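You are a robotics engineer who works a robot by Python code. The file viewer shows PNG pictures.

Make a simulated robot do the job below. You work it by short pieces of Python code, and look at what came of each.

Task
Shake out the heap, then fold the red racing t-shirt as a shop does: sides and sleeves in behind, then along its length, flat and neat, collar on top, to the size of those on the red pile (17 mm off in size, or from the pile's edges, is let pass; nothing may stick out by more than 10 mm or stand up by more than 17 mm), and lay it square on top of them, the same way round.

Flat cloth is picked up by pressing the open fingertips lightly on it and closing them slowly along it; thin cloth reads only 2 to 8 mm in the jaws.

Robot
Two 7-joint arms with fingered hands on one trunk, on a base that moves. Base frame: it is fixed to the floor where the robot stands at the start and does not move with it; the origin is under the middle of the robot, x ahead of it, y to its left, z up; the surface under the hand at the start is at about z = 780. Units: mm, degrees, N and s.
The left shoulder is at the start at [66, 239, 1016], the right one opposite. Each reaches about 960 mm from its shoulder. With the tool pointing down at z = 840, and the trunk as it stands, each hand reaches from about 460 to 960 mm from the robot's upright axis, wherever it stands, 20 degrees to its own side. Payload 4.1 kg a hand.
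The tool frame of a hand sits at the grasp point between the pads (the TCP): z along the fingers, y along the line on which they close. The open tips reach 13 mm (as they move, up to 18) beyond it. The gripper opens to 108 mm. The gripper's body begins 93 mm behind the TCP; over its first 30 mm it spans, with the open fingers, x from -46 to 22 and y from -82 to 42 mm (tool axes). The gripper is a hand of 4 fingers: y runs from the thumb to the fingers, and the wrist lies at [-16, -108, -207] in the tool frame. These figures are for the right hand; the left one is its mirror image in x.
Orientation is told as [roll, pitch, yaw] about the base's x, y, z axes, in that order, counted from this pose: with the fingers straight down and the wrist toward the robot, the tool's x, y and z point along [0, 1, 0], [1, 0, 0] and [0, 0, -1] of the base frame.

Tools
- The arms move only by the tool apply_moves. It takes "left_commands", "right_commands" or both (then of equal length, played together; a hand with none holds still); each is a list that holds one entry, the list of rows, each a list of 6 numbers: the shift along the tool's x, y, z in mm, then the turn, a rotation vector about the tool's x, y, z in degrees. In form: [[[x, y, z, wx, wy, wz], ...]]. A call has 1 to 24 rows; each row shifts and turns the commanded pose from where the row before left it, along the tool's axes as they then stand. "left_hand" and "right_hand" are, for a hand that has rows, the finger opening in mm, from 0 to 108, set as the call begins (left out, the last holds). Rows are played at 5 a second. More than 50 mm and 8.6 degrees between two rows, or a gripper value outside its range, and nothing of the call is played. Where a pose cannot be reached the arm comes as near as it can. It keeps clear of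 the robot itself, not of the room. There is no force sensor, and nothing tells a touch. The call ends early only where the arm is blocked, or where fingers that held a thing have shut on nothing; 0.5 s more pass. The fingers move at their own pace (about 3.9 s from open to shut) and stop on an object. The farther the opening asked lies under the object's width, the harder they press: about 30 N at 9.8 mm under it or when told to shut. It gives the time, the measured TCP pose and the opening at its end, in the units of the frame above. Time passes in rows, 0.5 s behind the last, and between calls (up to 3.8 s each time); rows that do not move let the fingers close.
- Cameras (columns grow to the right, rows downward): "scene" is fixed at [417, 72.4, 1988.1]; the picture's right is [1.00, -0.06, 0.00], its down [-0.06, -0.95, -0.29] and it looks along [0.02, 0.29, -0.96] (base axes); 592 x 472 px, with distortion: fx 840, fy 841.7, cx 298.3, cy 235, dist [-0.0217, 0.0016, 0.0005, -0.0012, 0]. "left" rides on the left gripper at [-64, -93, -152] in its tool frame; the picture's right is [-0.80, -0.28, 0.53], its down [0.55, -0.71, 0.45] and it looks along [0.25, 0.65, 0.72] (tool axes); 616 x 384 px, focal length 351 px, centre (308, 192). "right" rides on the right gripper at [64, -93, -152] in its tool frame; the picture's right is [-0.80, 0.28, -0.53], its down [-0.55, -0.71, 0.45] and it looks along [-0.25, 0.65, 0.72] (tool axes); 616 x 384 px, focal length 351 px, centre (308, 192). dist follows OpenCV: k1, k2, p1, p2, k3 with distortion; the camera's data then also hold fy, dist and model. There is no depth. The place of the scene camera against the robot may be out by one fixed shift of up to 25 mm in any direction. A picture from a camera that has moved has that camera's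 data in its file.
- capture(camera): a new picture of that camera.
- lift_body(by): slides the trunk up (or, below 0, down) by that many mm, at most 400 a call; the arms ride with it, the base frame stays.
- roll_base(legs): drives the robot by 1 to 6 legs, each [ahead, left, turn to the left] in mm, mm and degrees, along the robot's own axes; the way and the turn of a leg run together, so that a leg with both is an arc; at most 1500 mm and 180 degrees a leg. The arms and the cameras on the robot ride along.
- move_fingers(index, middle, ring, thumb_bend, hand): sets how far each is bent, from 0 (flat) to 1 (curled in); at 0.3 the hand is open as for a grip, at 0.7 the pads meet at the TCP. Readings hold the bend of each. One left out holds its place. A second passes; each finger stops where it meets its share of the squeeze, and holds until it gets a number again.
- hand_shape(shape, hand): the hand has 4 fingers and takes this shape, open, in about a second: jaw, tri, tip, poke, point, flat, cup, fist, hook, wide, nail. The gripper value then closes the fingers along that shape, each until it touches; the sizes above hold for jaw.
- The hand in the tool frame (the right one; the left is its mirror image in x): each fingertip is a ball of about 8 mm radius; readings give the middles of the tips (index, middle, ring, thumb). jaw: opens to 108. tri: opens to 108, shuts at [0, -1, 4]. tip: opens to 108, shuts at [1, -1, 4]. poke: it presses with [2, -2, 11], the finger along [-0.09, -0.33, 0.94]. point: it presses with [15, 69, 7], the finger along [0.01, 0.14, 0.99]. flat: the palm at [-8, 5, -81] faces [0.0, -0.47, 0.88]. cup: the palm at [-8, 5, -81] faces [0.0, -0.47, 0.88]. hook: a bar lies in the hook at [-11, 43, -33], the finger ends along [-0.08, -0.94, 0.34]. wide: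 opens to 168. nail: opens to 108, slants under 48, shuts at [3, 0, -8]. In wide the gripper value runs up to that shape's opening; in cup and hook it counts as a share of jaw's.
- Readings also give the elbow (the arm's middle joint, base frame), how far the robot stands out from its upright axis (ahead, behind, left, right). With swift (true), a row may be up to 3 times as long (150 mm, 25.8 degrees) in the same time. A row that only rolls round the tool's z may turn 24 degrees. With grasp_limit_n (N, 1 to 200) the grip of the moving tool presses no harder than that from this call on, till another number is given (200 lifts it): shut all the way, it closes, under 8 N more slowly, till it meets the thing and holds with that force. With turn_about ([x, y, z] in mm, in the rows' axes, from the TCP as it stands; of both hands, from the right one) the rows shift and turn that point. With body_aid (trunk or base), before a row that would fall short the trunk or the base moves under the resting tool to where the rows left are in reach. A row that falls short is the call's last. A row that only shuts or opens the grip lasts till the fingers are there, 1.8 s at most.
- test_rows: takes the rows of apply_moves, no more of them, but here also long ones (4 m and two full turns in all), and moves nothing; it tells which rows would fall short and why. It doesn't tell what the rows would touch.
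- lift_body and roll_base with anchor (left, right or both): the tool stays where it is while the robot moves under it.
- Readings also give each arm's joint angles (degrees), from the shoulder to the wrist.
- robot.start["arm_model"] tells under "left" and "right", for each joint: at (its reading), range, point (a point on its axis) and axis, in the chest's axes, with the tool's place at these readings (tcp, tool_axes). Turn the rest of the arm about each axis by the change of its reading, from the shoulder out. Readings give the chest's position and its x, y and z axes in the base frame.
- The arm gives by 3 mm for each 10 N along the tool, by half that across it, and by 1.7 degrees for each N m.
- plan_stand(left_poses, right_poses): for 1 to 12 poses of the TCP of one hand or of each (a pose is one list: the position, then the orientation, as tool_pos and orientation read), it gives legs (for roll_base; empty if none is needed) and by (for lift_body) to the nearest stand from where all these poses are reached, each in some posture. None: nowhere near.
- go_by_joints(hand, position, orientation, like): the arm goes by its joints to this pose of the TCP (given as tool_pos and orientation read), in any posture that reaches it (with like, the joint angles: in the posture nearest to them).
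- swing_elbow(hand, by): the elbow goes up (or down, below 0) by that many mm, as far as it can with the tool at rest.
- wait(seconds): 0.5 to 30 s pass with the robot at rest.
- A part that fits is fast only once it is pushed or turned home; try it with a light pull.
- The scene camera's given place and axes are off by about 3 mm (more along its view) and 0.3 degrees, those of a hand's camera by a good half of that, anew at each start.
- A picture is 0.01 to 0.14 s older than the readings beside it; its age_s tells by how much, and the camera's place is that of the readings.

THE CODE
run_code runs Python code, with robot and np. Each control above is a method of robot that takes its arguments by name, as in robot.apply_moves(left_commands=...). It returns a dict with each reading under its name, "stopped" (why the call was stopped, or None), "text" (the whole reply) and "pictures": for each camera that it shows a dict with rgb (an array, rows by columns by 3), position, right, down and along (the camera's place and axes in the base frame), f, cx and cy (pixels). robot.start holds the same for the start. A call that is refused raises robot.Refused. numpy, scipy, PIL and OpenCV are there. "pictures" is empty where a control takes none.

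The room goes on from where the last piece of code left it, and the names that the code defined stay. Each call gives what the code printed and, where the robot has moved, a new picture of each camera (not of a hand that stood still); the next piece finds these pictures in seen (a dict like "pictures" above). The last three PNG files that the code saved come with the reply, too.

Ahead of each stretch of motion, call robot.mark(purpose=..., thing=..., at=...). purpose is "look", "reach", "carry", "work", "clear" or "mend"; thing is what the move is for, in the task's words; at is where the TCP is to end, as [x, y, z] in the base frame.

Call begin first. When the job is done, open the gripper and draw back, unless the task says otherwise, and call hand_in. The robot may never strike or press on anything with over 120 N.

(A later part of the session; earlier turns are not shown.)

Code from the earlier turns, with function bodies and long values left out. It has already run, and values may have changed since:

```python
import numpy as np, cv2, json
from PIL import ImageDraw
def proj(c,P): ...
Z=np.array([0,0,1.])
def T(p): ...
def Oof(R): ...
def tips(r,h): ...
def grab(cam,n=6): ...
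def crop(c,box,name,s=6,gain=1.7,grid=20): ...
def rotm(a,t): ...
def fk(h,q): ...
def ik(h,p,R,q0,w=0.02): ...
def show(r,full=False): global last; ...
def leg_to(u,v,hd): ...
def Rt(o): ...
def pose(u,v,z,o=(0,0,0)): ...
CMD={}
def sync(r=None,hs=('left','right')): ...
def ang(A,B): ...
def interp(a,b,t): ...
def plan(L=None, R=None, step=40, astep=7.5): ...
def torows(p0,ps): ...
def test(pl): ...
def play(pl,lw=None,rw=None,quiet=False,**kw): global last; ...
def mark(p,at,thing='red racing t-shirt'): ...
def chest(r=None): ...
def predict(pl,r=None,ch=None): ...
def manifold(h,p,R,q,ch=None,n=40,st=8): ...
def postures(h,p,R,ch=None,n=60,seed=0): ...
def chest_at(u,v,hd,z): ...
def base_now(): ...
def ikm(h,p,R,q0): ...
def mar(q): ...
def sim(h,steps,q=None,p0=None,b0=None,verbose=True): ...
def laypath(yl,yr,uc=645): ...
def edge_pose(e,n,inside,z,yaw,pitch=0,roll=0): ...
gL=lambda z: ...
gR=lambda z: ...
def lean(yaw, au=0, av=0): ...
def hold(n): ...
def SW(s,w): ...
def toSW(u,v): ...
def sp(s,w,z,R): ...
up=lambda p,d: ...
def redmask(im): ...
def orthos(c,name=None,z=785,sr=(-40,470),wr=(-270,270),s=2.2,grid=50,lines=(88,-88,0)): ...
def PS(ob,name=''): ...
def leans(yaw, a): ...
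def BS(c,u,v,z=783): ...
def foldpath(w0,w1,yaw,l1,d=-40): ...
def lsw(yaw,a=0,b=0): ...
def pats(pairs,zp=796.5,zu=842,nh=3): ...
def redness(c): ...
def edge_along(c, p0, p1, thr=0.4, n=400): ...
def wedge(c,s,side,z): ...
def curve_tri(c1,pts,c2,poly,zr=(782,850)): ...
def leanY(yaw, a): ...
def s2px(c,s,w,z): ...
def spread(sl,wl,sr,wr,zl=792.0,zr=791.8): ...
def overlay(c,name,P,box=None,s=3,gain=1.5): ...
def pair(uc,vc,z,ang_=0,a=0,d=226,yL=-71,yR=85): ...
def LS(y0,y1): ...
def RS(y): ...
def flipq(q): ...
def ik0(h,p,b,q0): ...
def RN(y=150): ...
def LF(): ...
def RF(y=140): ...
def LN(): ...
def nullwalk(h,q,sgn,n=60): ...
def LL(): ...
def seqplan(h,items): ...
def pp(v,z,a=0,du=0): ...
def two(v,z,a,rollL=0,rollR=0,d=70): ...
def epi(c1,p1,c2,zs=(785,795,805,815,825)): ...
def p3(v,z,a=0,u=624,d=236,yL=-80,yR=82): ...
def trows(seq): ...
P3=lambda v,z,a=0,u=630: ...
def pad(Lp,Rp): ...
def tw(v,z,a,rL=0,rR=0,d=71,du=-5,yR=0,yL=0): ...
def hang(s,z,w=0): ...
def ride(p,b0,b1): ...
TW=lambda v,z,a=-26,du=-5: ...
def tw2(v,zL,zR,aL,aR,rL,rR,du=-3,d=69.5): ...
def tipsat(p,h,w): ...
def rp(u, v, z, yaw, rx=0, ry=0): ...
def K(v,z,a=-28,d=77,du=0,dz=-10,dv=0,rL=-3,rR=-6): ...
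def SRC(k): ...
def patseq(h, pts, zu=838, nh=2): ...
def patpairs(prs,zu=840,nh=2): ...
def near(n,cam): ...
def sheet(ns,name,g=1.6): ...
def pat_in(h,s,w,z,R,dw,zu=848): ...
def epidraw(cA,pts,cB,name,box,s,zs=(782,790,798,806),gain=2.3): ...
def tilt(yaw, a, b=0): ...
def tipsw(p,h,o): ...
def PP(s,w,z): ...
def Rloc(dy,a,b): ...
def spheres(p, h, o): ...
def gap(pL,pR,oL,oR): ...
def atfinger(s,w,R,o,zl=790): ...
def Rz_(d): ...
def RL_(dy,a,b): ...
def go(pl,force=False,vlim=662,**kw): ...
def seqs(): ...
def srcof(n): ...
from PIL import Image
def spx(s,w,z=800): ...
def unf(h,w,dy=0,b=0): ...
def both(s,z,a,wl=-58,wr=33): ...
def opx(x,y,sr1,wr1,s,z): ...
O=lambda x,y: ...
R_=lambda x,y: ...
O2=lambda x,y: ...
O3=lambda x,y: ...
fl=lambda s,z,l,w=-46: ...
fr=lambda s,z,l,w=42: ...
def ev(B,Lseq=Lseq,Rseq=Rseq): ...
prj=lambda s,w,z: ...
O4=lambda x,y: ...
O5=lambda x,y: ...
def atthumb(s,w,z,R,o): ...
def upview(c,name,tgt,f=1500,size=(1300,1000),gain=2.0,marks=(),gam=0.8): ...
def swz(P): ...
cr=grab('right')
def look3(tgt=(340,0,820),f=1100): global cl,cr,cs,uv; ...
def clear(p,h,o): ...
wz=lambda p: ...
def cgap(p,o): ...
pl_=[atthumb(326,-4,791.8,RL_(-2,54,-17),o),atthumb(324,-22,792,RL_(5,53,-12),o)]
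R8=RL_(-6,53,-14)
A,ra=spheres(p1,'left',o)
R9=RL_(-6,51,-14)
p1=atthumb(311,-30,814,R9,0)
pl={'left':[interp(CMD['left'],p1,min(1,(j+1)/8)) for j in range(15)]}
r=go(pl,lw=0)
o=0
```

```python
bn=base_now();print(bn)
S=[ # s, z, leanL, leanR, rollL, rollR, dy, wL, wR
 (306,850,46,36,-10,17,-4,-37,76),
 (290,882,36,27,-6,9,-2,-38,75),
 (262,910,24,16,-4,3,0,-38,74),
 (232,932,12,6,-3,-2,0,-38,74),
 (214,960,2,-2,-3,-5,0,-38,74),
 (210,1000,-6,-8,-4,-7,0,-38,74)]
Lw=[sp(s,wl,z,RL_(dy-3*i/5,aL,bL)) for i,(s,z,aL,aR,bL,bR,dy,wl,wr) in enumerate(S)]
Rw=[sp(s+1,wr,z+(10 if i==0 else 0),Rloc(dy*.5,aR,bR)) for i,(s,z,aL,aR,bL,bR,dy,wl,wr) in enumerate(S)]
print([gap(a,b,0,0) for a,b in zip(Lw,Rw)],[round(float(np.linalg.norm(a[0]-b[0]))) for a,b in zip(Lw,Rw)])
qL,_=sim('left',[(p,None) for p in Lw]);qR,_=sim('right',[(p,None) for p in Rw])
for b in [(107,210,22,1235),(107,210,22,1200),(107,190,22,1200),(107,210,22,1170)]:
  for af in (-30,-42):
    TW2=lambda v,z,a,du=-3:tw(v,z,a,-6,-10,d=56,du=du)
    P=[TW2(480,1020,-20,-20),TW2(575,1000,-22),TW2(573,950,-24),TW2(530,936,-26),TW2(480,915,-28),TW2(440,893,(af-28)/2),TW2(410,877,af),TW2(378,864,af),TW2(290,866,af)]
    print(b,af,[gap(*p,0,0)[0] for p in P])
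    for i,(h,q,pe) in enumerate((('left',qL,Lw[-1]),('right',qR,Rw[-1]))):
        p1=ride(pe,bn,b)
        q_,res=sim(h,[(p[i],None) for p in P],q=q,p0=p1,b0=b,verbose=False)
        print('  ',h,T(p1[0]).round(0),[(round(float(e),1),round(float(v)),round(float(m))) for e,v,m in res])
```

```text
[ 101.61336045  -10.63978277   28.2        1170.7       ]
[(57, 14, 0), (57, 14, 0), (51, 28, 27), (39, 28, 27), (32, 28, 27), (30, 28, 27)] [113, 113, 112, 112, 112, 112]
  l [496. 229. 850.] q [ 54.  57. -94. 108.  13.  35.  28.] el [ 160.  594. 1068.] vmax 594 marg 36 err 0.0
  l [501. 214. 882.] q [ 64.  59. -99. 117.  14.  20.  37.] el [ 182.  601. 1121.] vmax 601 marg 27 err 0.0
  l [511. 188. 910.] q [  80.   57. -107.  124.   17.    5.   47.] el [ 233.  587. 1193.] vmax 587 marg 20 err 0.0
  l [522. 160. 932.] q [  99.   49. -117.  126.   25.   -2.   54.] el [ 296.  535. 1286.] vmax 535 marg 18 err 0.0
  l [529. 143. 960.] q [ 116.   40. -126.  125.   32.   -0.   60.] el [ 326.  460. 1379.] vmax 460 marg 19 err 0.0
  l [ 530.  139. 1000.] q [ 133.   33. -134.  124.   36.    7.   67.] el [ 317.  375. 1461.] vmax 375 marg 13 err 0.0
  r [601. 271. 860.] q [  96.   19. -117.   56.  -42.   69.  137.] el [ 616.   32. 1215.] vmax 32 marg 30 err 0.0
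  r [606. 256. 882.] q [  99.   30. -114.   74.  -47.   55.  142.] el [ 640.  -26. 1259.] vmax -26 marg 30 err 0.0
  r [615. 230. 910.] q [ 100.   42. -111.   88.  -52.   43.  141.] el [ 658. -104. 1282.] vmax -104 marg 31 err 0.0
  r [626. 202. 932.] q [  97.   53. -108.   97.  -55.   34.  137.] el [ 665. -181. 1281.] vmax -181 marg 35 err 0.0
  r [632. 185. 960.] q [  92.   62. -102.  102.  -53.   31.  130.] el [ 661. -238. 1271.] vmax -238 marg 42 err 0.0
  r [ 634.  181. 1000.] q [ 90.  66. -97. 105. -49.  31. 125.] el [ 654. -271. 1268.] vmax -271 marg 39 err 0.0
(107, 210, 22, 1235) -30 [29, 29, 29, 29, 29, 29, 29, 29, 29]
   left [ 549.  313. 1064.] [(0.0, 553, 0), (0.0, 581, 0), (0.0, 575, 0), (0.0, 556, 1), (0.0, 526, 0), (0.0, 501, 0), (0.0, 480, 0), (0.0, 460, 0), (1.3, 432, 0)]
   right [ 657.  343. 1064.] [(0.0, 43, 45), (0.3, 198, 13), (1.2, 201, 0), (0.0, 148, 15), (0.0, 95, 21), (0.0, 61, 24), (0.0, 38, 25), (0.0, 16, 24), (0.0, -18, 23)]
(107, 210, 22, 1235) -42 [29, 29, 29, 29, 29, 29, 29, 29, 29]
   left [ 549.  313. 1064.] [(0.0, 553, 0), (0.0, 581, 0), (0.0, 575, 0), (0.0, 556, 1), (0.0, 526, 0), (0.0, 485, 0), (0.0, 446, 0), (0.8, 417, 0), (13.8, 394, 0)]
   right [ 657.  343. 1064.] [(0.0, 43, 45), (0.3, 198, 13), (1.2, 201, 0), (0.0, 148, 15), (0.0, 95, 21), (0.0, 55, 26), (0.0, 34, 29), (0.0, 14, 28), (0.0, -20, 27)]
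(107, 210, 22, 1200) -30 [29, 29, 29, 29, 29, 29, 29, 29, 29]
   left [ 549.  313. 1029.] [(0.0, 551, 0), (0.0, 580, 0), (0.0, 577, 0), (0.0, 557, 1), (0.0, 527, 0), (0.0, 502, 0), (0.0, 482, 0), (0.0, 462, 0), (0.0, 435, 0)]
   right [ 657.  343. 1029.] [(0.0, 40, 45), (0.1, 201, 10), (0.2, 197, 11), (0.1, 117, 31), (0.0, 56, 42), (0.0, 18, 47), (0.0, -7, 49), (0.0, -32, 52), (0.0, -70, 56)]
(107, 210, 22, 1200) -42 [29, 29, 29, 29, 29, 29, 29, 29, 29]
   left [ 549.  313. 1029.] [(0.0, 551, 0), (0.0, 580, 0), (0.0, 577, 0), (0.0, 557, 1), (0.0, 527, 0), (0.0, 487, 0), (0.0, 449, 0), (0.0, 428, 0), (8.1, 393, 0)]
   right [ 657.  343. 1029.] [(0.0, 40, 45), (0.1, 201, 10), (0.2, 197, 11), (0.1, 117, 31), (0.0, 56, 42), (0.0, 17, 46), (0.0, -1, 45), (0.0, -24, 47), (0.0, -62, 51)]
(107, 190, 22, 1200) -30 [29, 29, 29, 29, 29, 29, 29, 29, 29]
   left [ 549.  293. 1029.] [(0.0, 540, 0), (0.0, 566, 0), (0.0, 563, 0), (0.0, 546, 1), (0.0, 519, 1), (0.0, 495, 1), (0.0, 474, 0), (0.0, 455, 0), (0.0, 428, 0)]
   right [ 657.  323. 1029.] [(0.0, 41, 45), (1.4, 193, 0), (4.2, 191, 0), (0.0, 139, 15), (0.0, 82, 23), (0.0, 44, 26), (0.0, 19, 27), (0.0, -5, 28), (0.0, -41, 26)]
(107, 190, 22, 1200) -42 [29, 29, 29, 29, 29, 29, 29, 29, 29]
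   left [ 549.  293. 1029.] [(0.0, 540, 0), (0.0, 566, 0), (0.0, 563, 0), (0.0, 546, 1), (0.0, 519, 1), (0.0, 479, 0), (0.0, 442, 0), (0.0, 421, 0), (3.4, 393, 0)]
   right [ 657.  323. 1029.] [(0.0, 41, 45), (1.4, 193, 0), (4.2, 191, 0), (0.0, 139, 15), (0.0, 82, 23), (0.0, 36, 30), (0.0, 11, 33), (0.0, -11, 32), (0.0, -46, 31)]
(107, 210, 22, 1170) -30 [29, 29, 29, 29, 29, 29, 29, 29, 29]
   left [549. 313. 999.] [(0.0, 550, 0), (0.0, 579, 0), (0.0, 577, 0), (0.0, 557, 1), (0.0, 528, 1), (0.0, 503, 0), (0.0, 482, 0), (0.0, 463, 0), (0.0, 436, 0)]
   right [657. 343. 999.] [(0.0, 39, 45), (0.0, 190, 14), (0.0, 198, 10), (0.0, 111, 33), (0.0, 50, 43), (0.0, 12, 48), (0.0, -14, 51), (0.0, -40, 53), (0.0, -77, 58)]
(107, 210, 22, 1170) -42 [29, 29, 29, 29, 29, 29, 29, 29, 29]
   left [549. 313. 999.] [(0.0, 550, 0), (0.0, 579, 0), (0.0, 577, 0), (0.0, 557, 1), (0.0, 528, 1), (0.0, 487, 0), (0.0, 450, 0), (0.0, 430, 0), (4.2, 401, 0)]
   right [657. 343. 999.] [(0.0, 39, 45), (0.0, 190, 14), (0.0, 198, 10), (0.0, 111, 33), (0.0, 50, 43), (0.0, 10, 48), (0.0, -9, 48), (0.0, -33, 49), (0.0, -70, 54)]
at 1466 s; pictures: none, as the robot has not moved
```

```python
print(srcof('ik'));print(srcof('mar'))
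print([j['range'] for j in robot.start['arm_model']['left']['joints']] if 'joints' in robot.start['arm_model']['left'] else robot.start['arm_model']['left'].keys())
for cz in (1170,1235,1290):
    b1=bn.copy();b1[3]=cz;print('cz',cz)
    qL,_=sim('left',[(None,b1)]+[(p,None) for p in Lw])
    qR,res=sim('right',[(None,b1)]+[(p,None) for p in Rw],verbose=False);print([(round(float(e),1),round(float(m))) for e,v,m in res])
    b=(107,210,22,cz);af=-35
    P=[TW2(480,1020,-20,-20),TW2(575,1000,-22),TW2(573,950,-24),TW2(480,915,-28),TW2(378,864,af),TW2(290,866,af)]
    sim('left',[(p[0],None) for p in P],q=qL,p0=ride(Lw[-1],b1,b),b0=b)
```

```text
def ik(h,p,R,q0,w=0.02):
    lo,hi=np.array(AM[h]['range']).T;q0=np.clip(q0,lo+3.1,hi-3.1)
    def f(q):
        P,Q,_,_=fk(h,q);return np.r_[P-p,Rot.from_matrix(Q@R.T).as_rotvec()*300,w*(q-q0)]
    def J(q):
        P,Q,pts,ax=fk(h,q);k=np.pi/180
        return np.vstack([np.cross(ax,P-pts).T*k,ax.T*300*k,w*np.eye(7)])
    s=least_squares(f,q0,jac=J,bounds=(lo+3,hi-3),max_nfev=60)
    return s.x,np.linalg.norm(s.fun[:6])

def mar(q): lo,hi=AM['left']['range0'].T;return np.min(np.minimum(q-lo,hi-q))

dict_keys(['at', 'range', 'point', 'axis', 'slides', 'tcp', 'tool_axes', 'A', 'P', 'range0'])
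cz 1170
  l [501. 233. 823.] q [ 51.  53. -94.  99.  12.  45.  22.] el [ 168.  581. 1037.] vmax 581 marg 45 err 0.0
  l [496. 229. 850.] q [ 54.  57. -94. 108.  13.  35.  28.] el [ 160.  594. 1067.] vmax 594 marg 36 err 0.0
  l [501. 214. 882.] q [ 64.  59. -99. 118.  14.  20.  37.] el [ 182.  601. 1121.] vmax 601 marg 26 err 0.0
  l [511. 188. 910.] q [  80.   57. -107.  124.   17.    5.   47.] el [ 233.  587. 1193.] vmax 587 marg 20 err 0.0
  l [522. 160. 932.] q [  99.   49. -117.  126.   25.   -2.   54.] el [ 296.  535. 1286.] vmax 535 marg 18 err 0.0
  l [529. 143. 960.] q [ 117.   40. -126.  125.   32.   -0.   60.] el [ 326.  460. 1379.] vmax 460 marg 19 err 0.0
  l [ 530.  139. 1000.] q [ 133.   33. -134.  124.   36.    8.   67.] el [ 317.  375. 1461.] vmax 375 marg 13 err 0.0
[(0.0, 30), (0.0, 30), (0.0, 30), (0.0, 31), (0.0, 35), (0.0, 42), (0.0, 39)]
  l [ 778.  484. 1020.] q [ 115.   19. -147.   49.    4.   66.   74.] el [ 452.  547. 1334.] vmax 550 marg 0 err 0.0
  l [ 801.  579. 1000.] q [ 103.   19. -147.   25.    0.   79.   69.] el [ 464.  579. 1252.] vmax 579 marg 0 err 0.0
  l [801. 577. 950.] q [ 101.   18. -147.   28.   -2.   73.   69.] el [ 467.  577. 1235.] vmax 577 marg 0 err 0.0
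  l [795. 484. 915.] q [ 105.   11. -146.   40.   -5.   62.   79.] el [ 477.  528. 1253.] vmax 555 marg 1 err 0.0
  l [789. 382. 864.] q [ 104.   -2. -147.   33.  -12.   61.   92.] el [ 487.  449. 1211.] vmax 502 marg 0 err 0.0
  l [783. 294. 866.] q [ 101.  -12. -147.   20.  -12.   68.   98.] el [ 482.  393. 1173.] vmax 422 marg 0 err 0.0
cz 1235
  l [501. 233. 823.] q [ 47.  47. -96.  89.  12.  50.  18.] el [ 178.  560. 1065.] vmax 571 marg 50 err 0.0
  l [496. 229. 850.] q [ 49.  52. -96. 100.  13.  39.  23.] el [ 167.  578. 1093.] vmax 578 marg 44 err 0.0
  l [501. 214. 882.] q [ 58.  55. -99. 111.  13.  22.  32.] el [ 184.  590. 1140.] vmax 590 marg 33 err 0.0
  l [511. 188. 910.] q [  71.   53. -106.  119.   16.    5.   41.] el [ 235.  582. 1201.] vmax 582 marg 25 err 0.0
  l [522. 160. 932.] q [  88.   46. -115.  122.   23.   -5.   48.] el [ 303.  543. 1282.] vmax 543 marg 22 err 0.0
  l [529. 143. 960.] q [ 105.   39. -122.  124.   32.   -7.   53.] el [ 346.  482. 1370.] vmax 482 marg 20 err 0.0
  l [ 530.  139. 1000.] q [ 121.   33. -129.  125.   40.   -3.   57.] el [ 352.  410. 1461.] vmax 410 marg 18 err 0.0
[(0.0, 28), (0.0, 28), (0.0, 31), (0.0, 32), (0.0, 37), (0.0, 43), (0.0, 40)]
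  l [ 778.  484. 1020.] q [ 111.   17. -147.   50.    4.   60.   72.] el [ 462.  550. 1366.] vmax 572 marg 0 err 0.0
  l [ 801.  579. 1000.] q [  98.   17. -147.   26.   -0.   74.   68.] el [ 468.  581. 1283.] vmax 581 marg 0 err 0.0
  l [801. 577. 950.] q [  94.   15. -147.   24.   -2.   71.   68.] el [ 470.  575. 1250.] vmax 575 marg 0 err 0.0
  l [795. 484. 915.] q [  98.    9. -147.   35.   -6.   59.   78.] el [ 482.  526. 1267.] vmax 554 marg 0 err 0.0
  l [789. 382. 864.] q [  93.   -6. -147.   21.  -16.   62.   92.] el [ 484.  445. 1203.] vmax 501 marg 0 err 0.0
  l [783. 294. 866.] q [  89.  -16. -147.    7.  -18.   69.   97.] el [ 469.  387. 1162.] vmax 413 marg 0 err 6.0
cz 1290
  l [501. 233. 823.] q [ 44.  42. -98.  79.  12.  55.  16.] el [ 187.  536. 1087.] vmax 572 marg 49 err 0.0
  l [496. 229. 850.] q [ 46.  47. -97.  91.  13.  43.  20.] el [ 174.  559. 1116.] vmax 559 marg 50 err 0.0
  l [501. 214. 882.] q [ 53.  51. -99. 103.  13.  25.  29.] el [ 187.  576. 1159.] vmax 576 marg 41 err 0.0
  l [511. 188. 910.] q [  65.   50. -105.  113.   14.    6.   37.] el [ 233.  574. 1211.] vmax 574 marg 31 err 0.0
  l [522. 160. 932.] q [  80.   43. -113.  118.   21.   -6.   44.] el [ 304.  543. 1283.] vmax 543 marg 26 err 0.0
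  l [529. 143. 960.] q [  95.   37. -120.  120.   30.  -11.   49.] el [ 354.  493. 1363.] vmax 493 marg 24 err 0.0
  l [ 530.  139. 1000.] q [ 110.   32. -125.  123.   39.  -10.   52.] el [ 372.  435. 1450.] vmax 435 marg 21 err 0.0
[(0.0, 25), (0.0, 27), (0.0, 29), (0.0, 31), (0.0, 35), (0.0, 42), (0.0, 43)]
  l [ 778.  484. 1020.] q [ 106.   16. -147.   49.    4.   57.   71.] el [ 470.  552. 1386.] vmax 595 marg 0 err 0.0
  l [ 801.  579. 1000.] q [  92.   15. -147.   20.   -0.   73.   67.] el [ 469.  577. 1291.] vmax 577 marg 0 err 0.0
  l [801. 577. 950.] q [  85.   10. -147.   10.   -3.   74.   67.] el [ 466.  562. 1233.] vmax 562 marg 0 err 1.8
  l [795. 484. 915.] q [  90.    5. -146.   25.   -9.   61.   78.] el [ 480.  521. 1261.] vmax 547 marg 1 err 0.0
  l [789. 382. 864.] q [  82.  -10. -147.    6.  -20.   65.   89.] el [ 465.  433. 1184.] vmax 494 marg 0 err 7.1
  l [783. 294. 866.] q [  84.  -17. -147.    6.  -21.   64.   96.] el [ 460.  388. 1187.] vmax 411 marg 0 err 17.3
at 1466 s; pictures: none, as the robot has not moved
```

```python
pl=plan(L=Lw[:5],R=Rw[:5],step=[9,12,13,13,12],astep=4);print(len(pl['left']))
mark('carry',tw(378,864,-32,d=56)[0])
r=go(pl)
print(r['left_fingertips'],r['right_fingertips'])
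cl=grab('left',3);cr=grab('right',3);cs=grab('scene',4)
crop(cl,(0,0,616,384),'a.png',s=2,gain=2.0);crop(cr,(0,0,616,384),'b.png',s=2,gain=1.6);crop(cs,(180,120,480,400),'c.png',s=3.5,gain=1.8)
```

```text
18
t=1471.2 stopped=None
 left: uvz=[528.3 141.4 957.2] rpy_t=[  3.1  -1.9 -68.4] w=0.0 q=[116.7, 40.1, -125.8, 126.0, 28.4, -1.1, 63.7] el=[ 328.  461. 1378.]
 right: uvz=[632.1 184.3 960. ] rpy_t=[ -4.9  -1.9 111.5] w=0.0 q=[93.6, 62.3, -103.3, 104.0, -53.1, 30.1, 131.1] el=[ 661. -239. 1277.]
 base uv=[102. -11.] hd=28.2 chest z=1170.7
 err {'left': [-0.2, -1.7, -2.8], 'right': [-0.3, -0.5, 0.0]}
[[-9.1, 2.7, 3.8], [7.1, 4.8, 5.1], [28.2, 0.9, -0.1], [0.1, -15.4, 4.9]] [[10.2, 3.8, 4.2], [-9.4, 5.7, 7.0], [-26.7, 1.0, 0.8], [0.1, -13.5, 4.2]]
at 1472 s; pictures: scene, right, left, a.png, b.png, c.png
```

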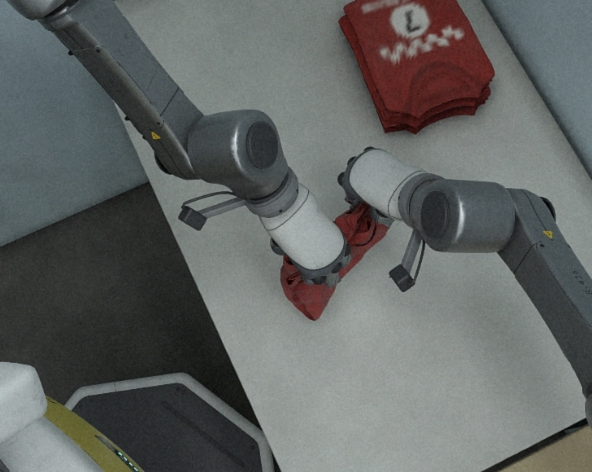

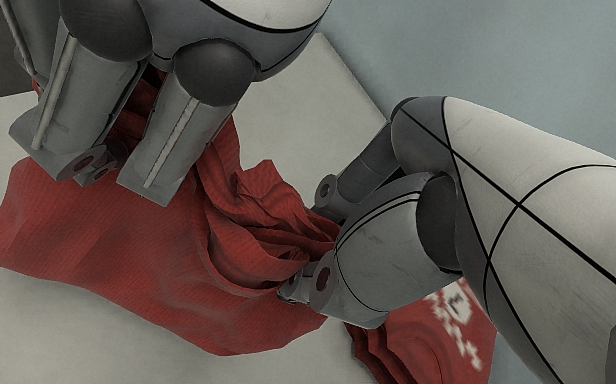

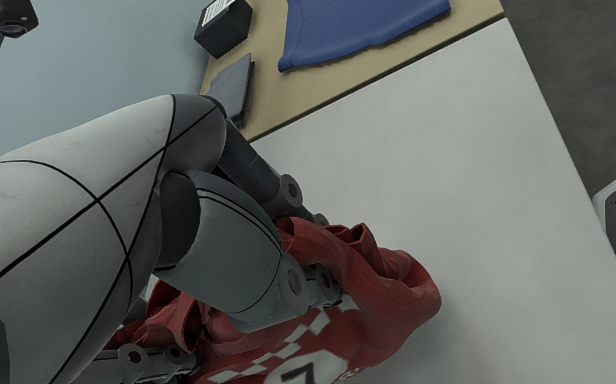

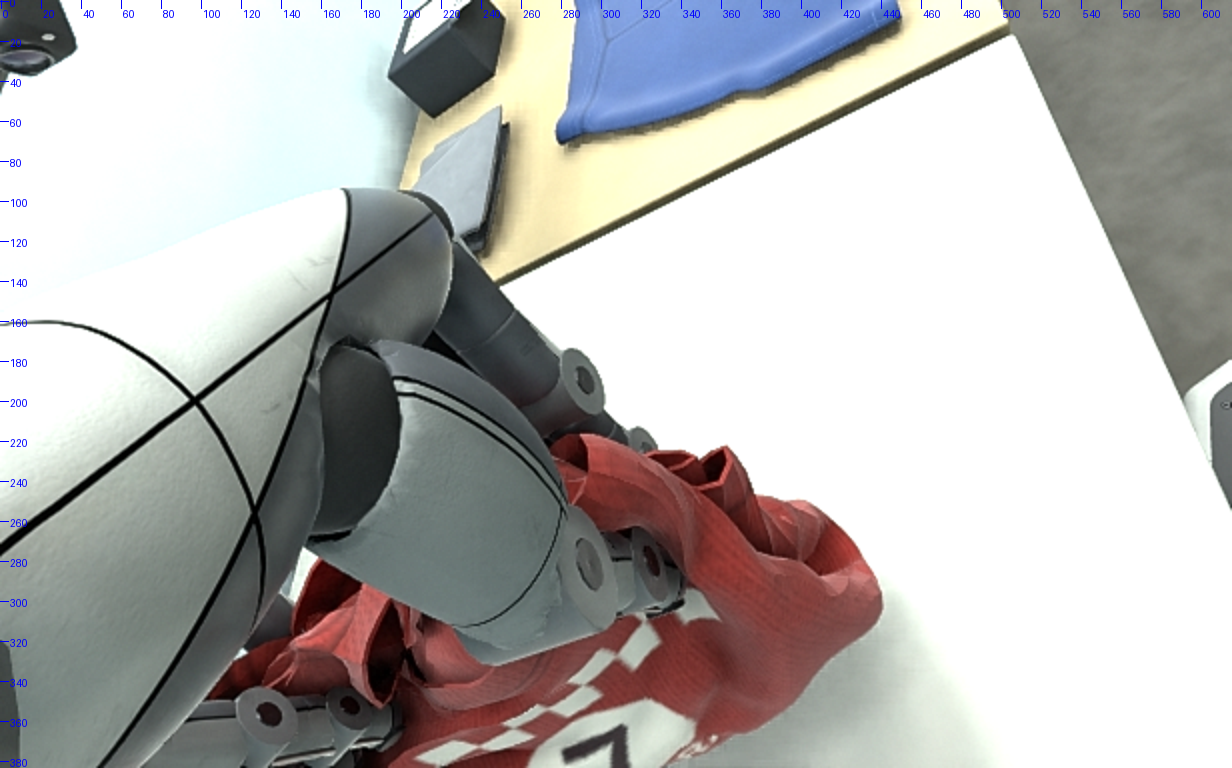

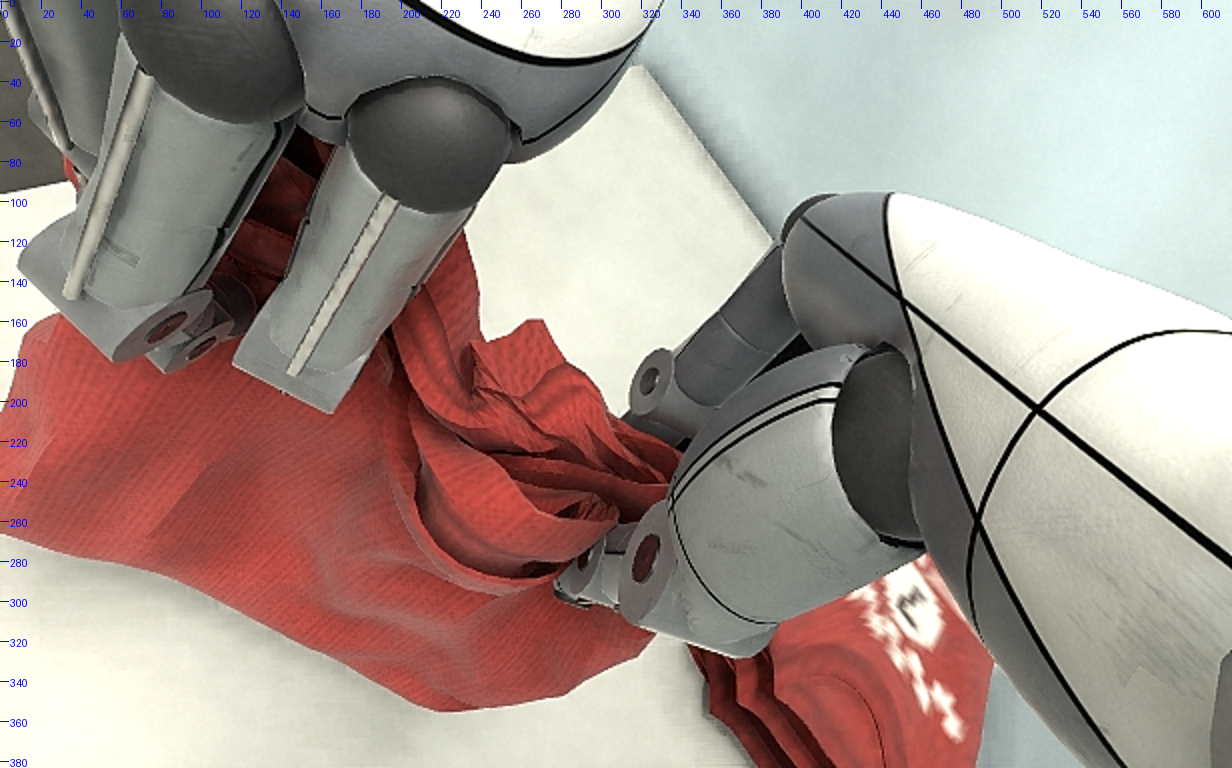

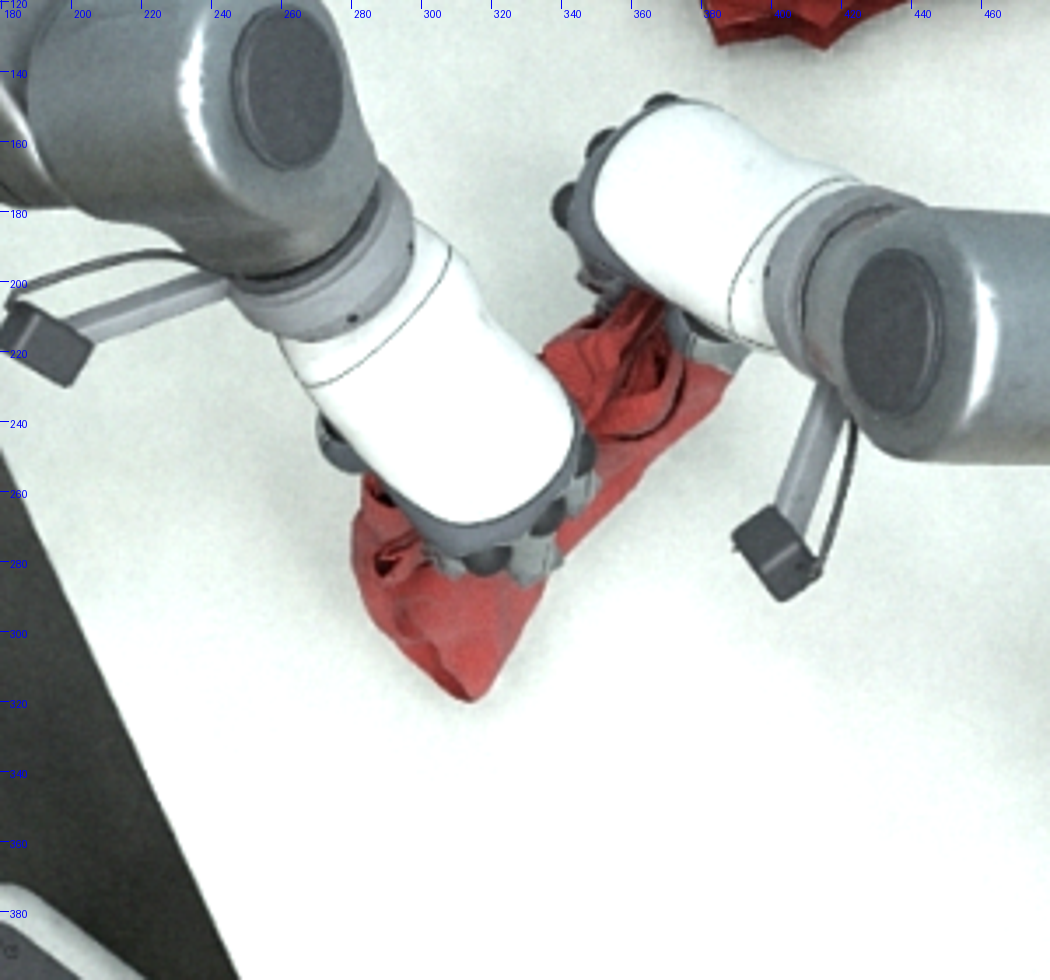

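```python
def vplane(c,name,s0,wr=(-110,150),zr=(780,1060),sc=4,flip=False,gain=2.0):
    ws=np.arange(wr[0],wr[1],1/sc);zs=np.arange(zr[1],zr[0],-1/sc)
    if flip: ws=ws[::-1]
    Wg,Zg=np.meshgrid(ws,zs);O=PP(s0,0,0);ew=PP(s0,1,0)-O
    P=O+Wg[...,None]*ew+Zg[...,None]*Z
    px=proj(c,P.reshape(-1,3)).reshape(*Wg.shape,2).astype(np.float32)
    raw=cv2.remap(c['rgb'],px[...,0],px[...,1],cv2.INTER_CUBIC)
    I=Image.fromarray(np.clip(raw*gain,0,255).astype(np.uint8));d=ImageDraw.Draw(I,'RGBA')
    for w in range(-100,160,20):
        x=abs(w-ws[0])*sc;d.line([(x,0),(x,I.height)],fill=(0,255,255,50));d.text((x+2,2),str(w),fill=(0,0,255))
    for z in range(780,1060,20):
        y=(zr[1]-z)*sc;d.line([(0,y),(I.width,y)],fill=(0,255,255,50));d.text((2,y),str(z),fill=(0,0,255))
    I.save(name)
vplane(cl,'a.png',222,flip=True);vplane(cr,'b.png',200,gain=1.6)
epidraw(cs,[(314,320),(281,270),(387,228),(291,283)],cl,'c.png',(280,190,480,384),5,zs=(800,830,860,890,920,950))
print(swz(cl['position']),swz(cr['position']))
```

```text
(314, 320) [183. -58.]
(281, 270) [269. -36.]
(387, 228) [198. 119.]
(291, 283) [245. -41.]
[309.0, -112.0, 1102] [117.0, -4.0, 1103]
at 1472 s; pictures: a.png, b.png, c.png
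```

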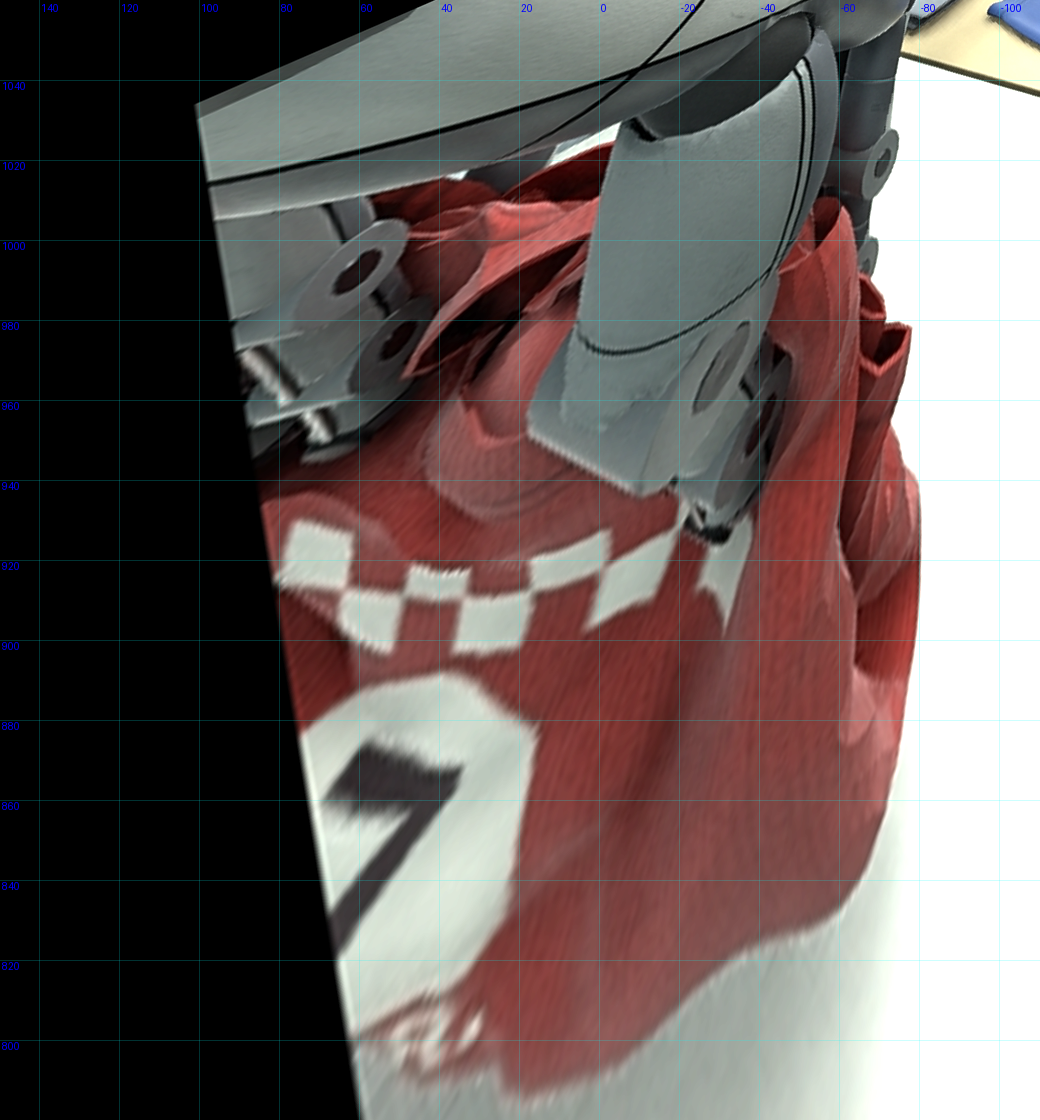

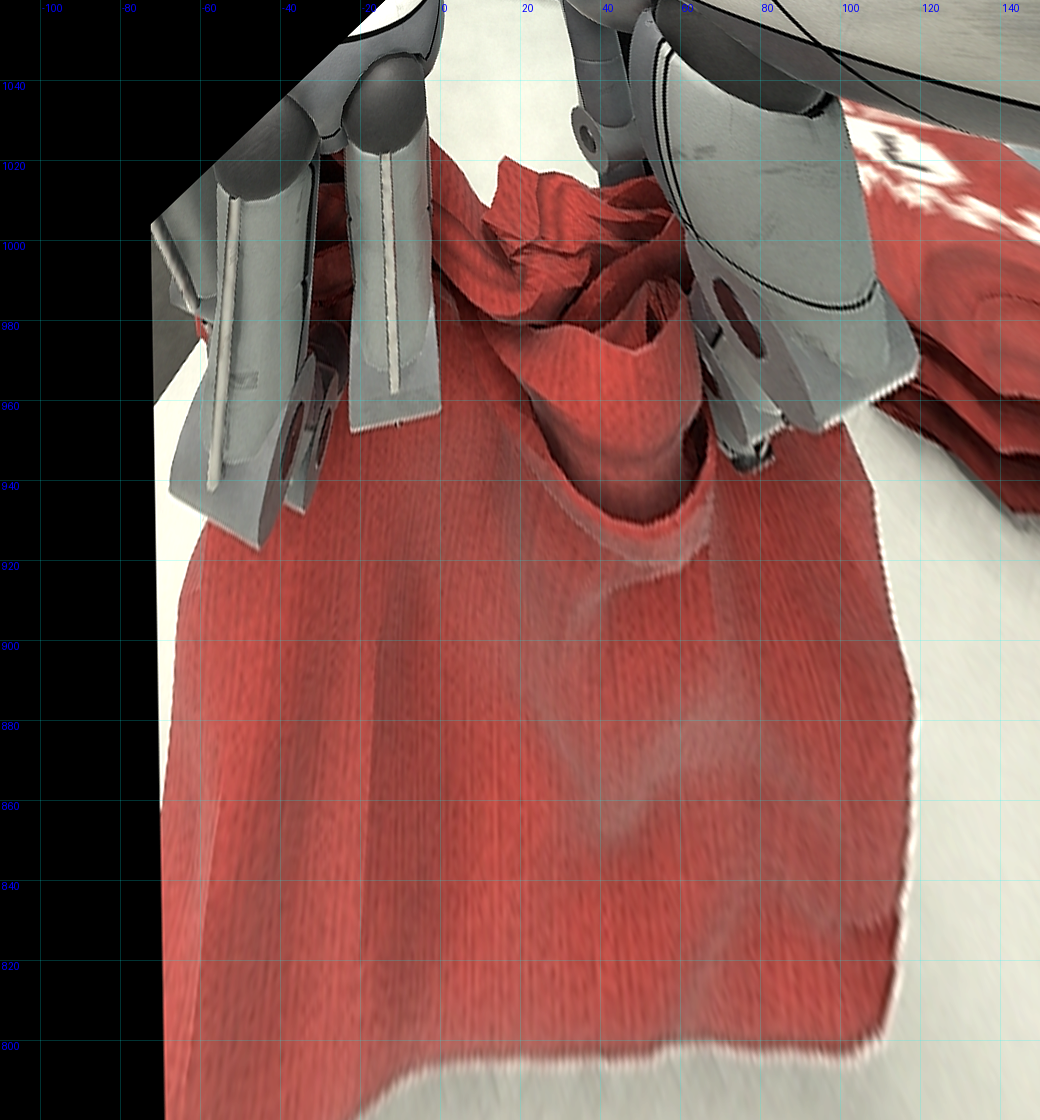

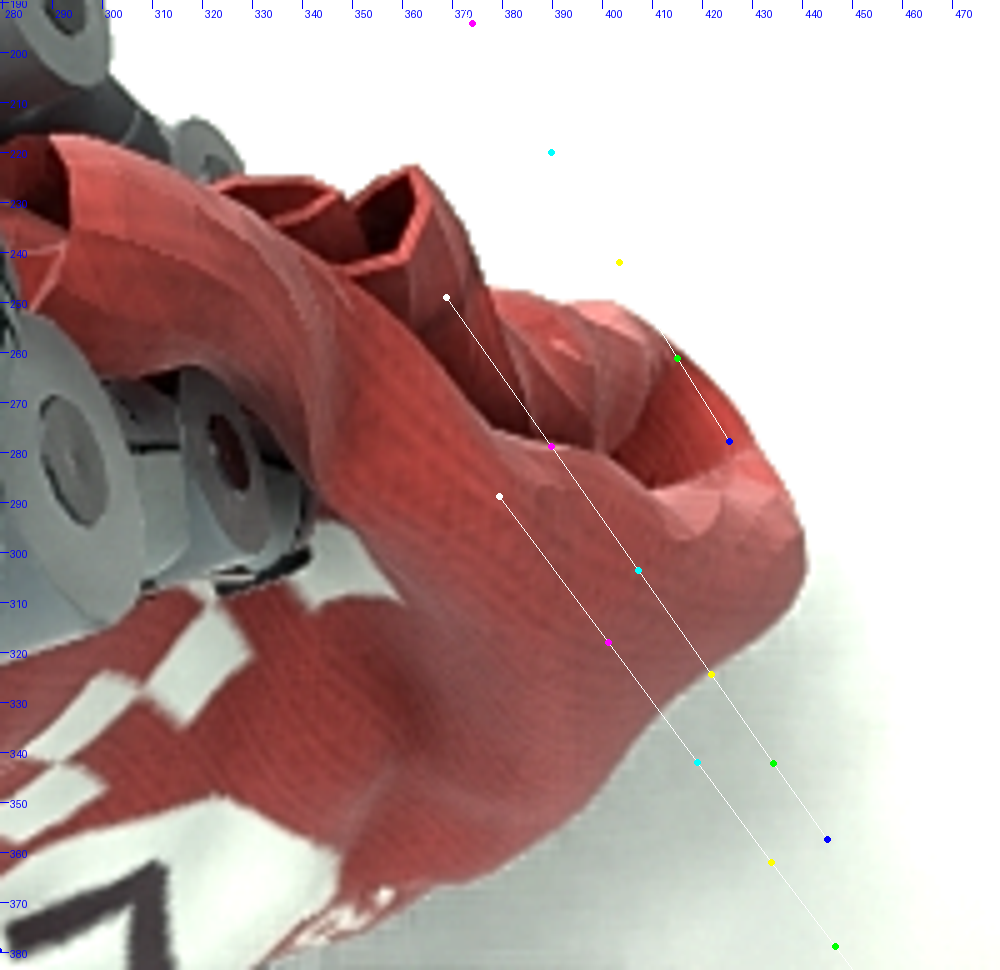

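```python
bn=base_now();b=np.array([107,205,22,bn[3]])
TW2=lambda v,z,a,du=-3,d=61:tw(v,z,a,-4,-8,d=d,du=du)
tgt=TW2(400,1030,-18,-90)
pre=[ride(p,b,bn) for p in tgt]
print([T(p[0]).round(0) for p in pre],gap(*pre,0,0))
P=[TW2(490,1030,-20,-20),TW2(565,1005,-22),TW2(565,955,-24),TW2(525,938,-26),TW2(480,917,-28),TW2(440,895,-31),TW2(405,877,-34),TW2(372,864,-35),TW2(285,866,-35)]
for i,h in enumerate(('left','right')):
    q,_=sim(h,[(pre[i],None)])
    c1,A1=chest_at(*b);print('elbow after ride',T(c1+A1@fk(h,q)[2][3]).round(0))
    q_,res=sim(h,[(p[i],None) for p in P],q=q,p0=tgt[i],b0=b,verbose=False)
    print('  ',h,[(round(float(e),1),round(float(v)),round(float(m))) for e,v,m in res])
print(leg_to(*b[:3]))
```

```text
[array([ 668.,  251., 1030.]), array([ 790.,  256., 1030.])] (39, 28, 27)
  l [ 668.  251. 1030.] q [ 129.   21. -147.   77.   10.   52.   75.] el [ 374.  331. 1418.] vmax 415 marg 0 err 0.0
elbow after ride [ 414.  515. 1418.]
   left [(0.0, 548, 0), (0.0, 570, 0), (0.0, 569, 0), (0.0, 550, 1), (0.0, 524, 1), (0.0, 494, 0), (0.0, 466, 0), (0.0, 443, 0), (0.0, 416, 0)]
  r [ 790.  256. 1030.] q [ 85.  57. -90.  80. -39.  28. 122.] el [ 670. -222. 1229.] vmax -222 marg 44 err 0.0
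elbow after ride [ 650.  -66. 1229.]
   right [(0.0, 60, 45), (0.2, 191, 12), (0.1, 189, 14), (0.2, 117, 30), (0.0, 59, 41), (0.0, 17, 47), (0.0, -14, 49), (0.0, -40, 52), (0.0, -77, 56)]
[96.39926997229803, 193.08584165826485, -6.200000000000003]
at 1472 s; pictures: none, as the robot has not moved
```

```python
tgt=TW2(400,1042,-16,-90);pre=[ride(p,b,bn) for p in tgt]
mid=[interp(CMD[h],pre[i],.3) for i,h in enumerate(('left','right'))];mid=[(np.array([m[0][0],m[0][1],1015.]),m[1]) for m in mid]
pl=plan(L=[mid[0],pre[0]],R=[mid[1],pre[1]],step=[16,20],astep=4);print(len(pl['left']))
mark('carry',TW2(372,864,-35)[0])
r=go(pl)
r=robot.roll_base(legs=[leg_to(*b[:3])]);show(r);sync()
cl=grab('left',3);cr=grab('right',3);cs=grab('scene',4)
crop(cl,(0,0,616,384),'a.png',s=2,gain=1.8);crop(cr,(0,0,616,384),'b.png',s=2,gain=1.6);crop(cs,(260,0,560,240),'c.png',s=4,gain=1.7)
```

```text
12
t=1475.1 stopped=None
 left: uvz=[ 667.4  248.2 1039.2] rpy_t=[  3.1  16.6 -87. ] w=0.0 q=[127.5, 25.2, -140.7, 78.1, 2.7, 52.1, 80.0] el=[ 365.  357. 1417.]
 right: uvz=[ 789.2  255.9 1042.7] rpy_t=[ -7.3 -16.7  93.6] w=0.0 q=[88.8, 58.7, -92.6, 81.5, -40.4, 28.1, 125.8] el=[ 669. -221. 1251.]
 base uv=[102. -11.] hd=28.2 chest z=1169.8
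 err {'left': [-0.5, -2.8, -2.8], 'right': [-0.7, -0.4, 0.7]}
t=1477.8 stopped=None
 left: uvz=[ 696.9  400.9 1039.8] rpy_t=[  3.2  16.6 -93.1] w=0.0 q=[127.5, 25.1, -140.8, 78.0, 2.8, 52.1, 80.0] el=[ 408.  543. 1417.]
 right: uvz=[ 818.2  395.5 1042.6] rpy_t=[ -7.3 -16.7  87.4] w=0.0 q=[88.7, 58.8, -92.5, 81.5, -40.4, 28.0, 125.8] el=[ 648.  -65. 1251.]
 base uv=[107. 208.] hd=22.1 chest z=1169.9
at 1479 s; pictures: scene, right, left, a.png, b.png, c.png
```

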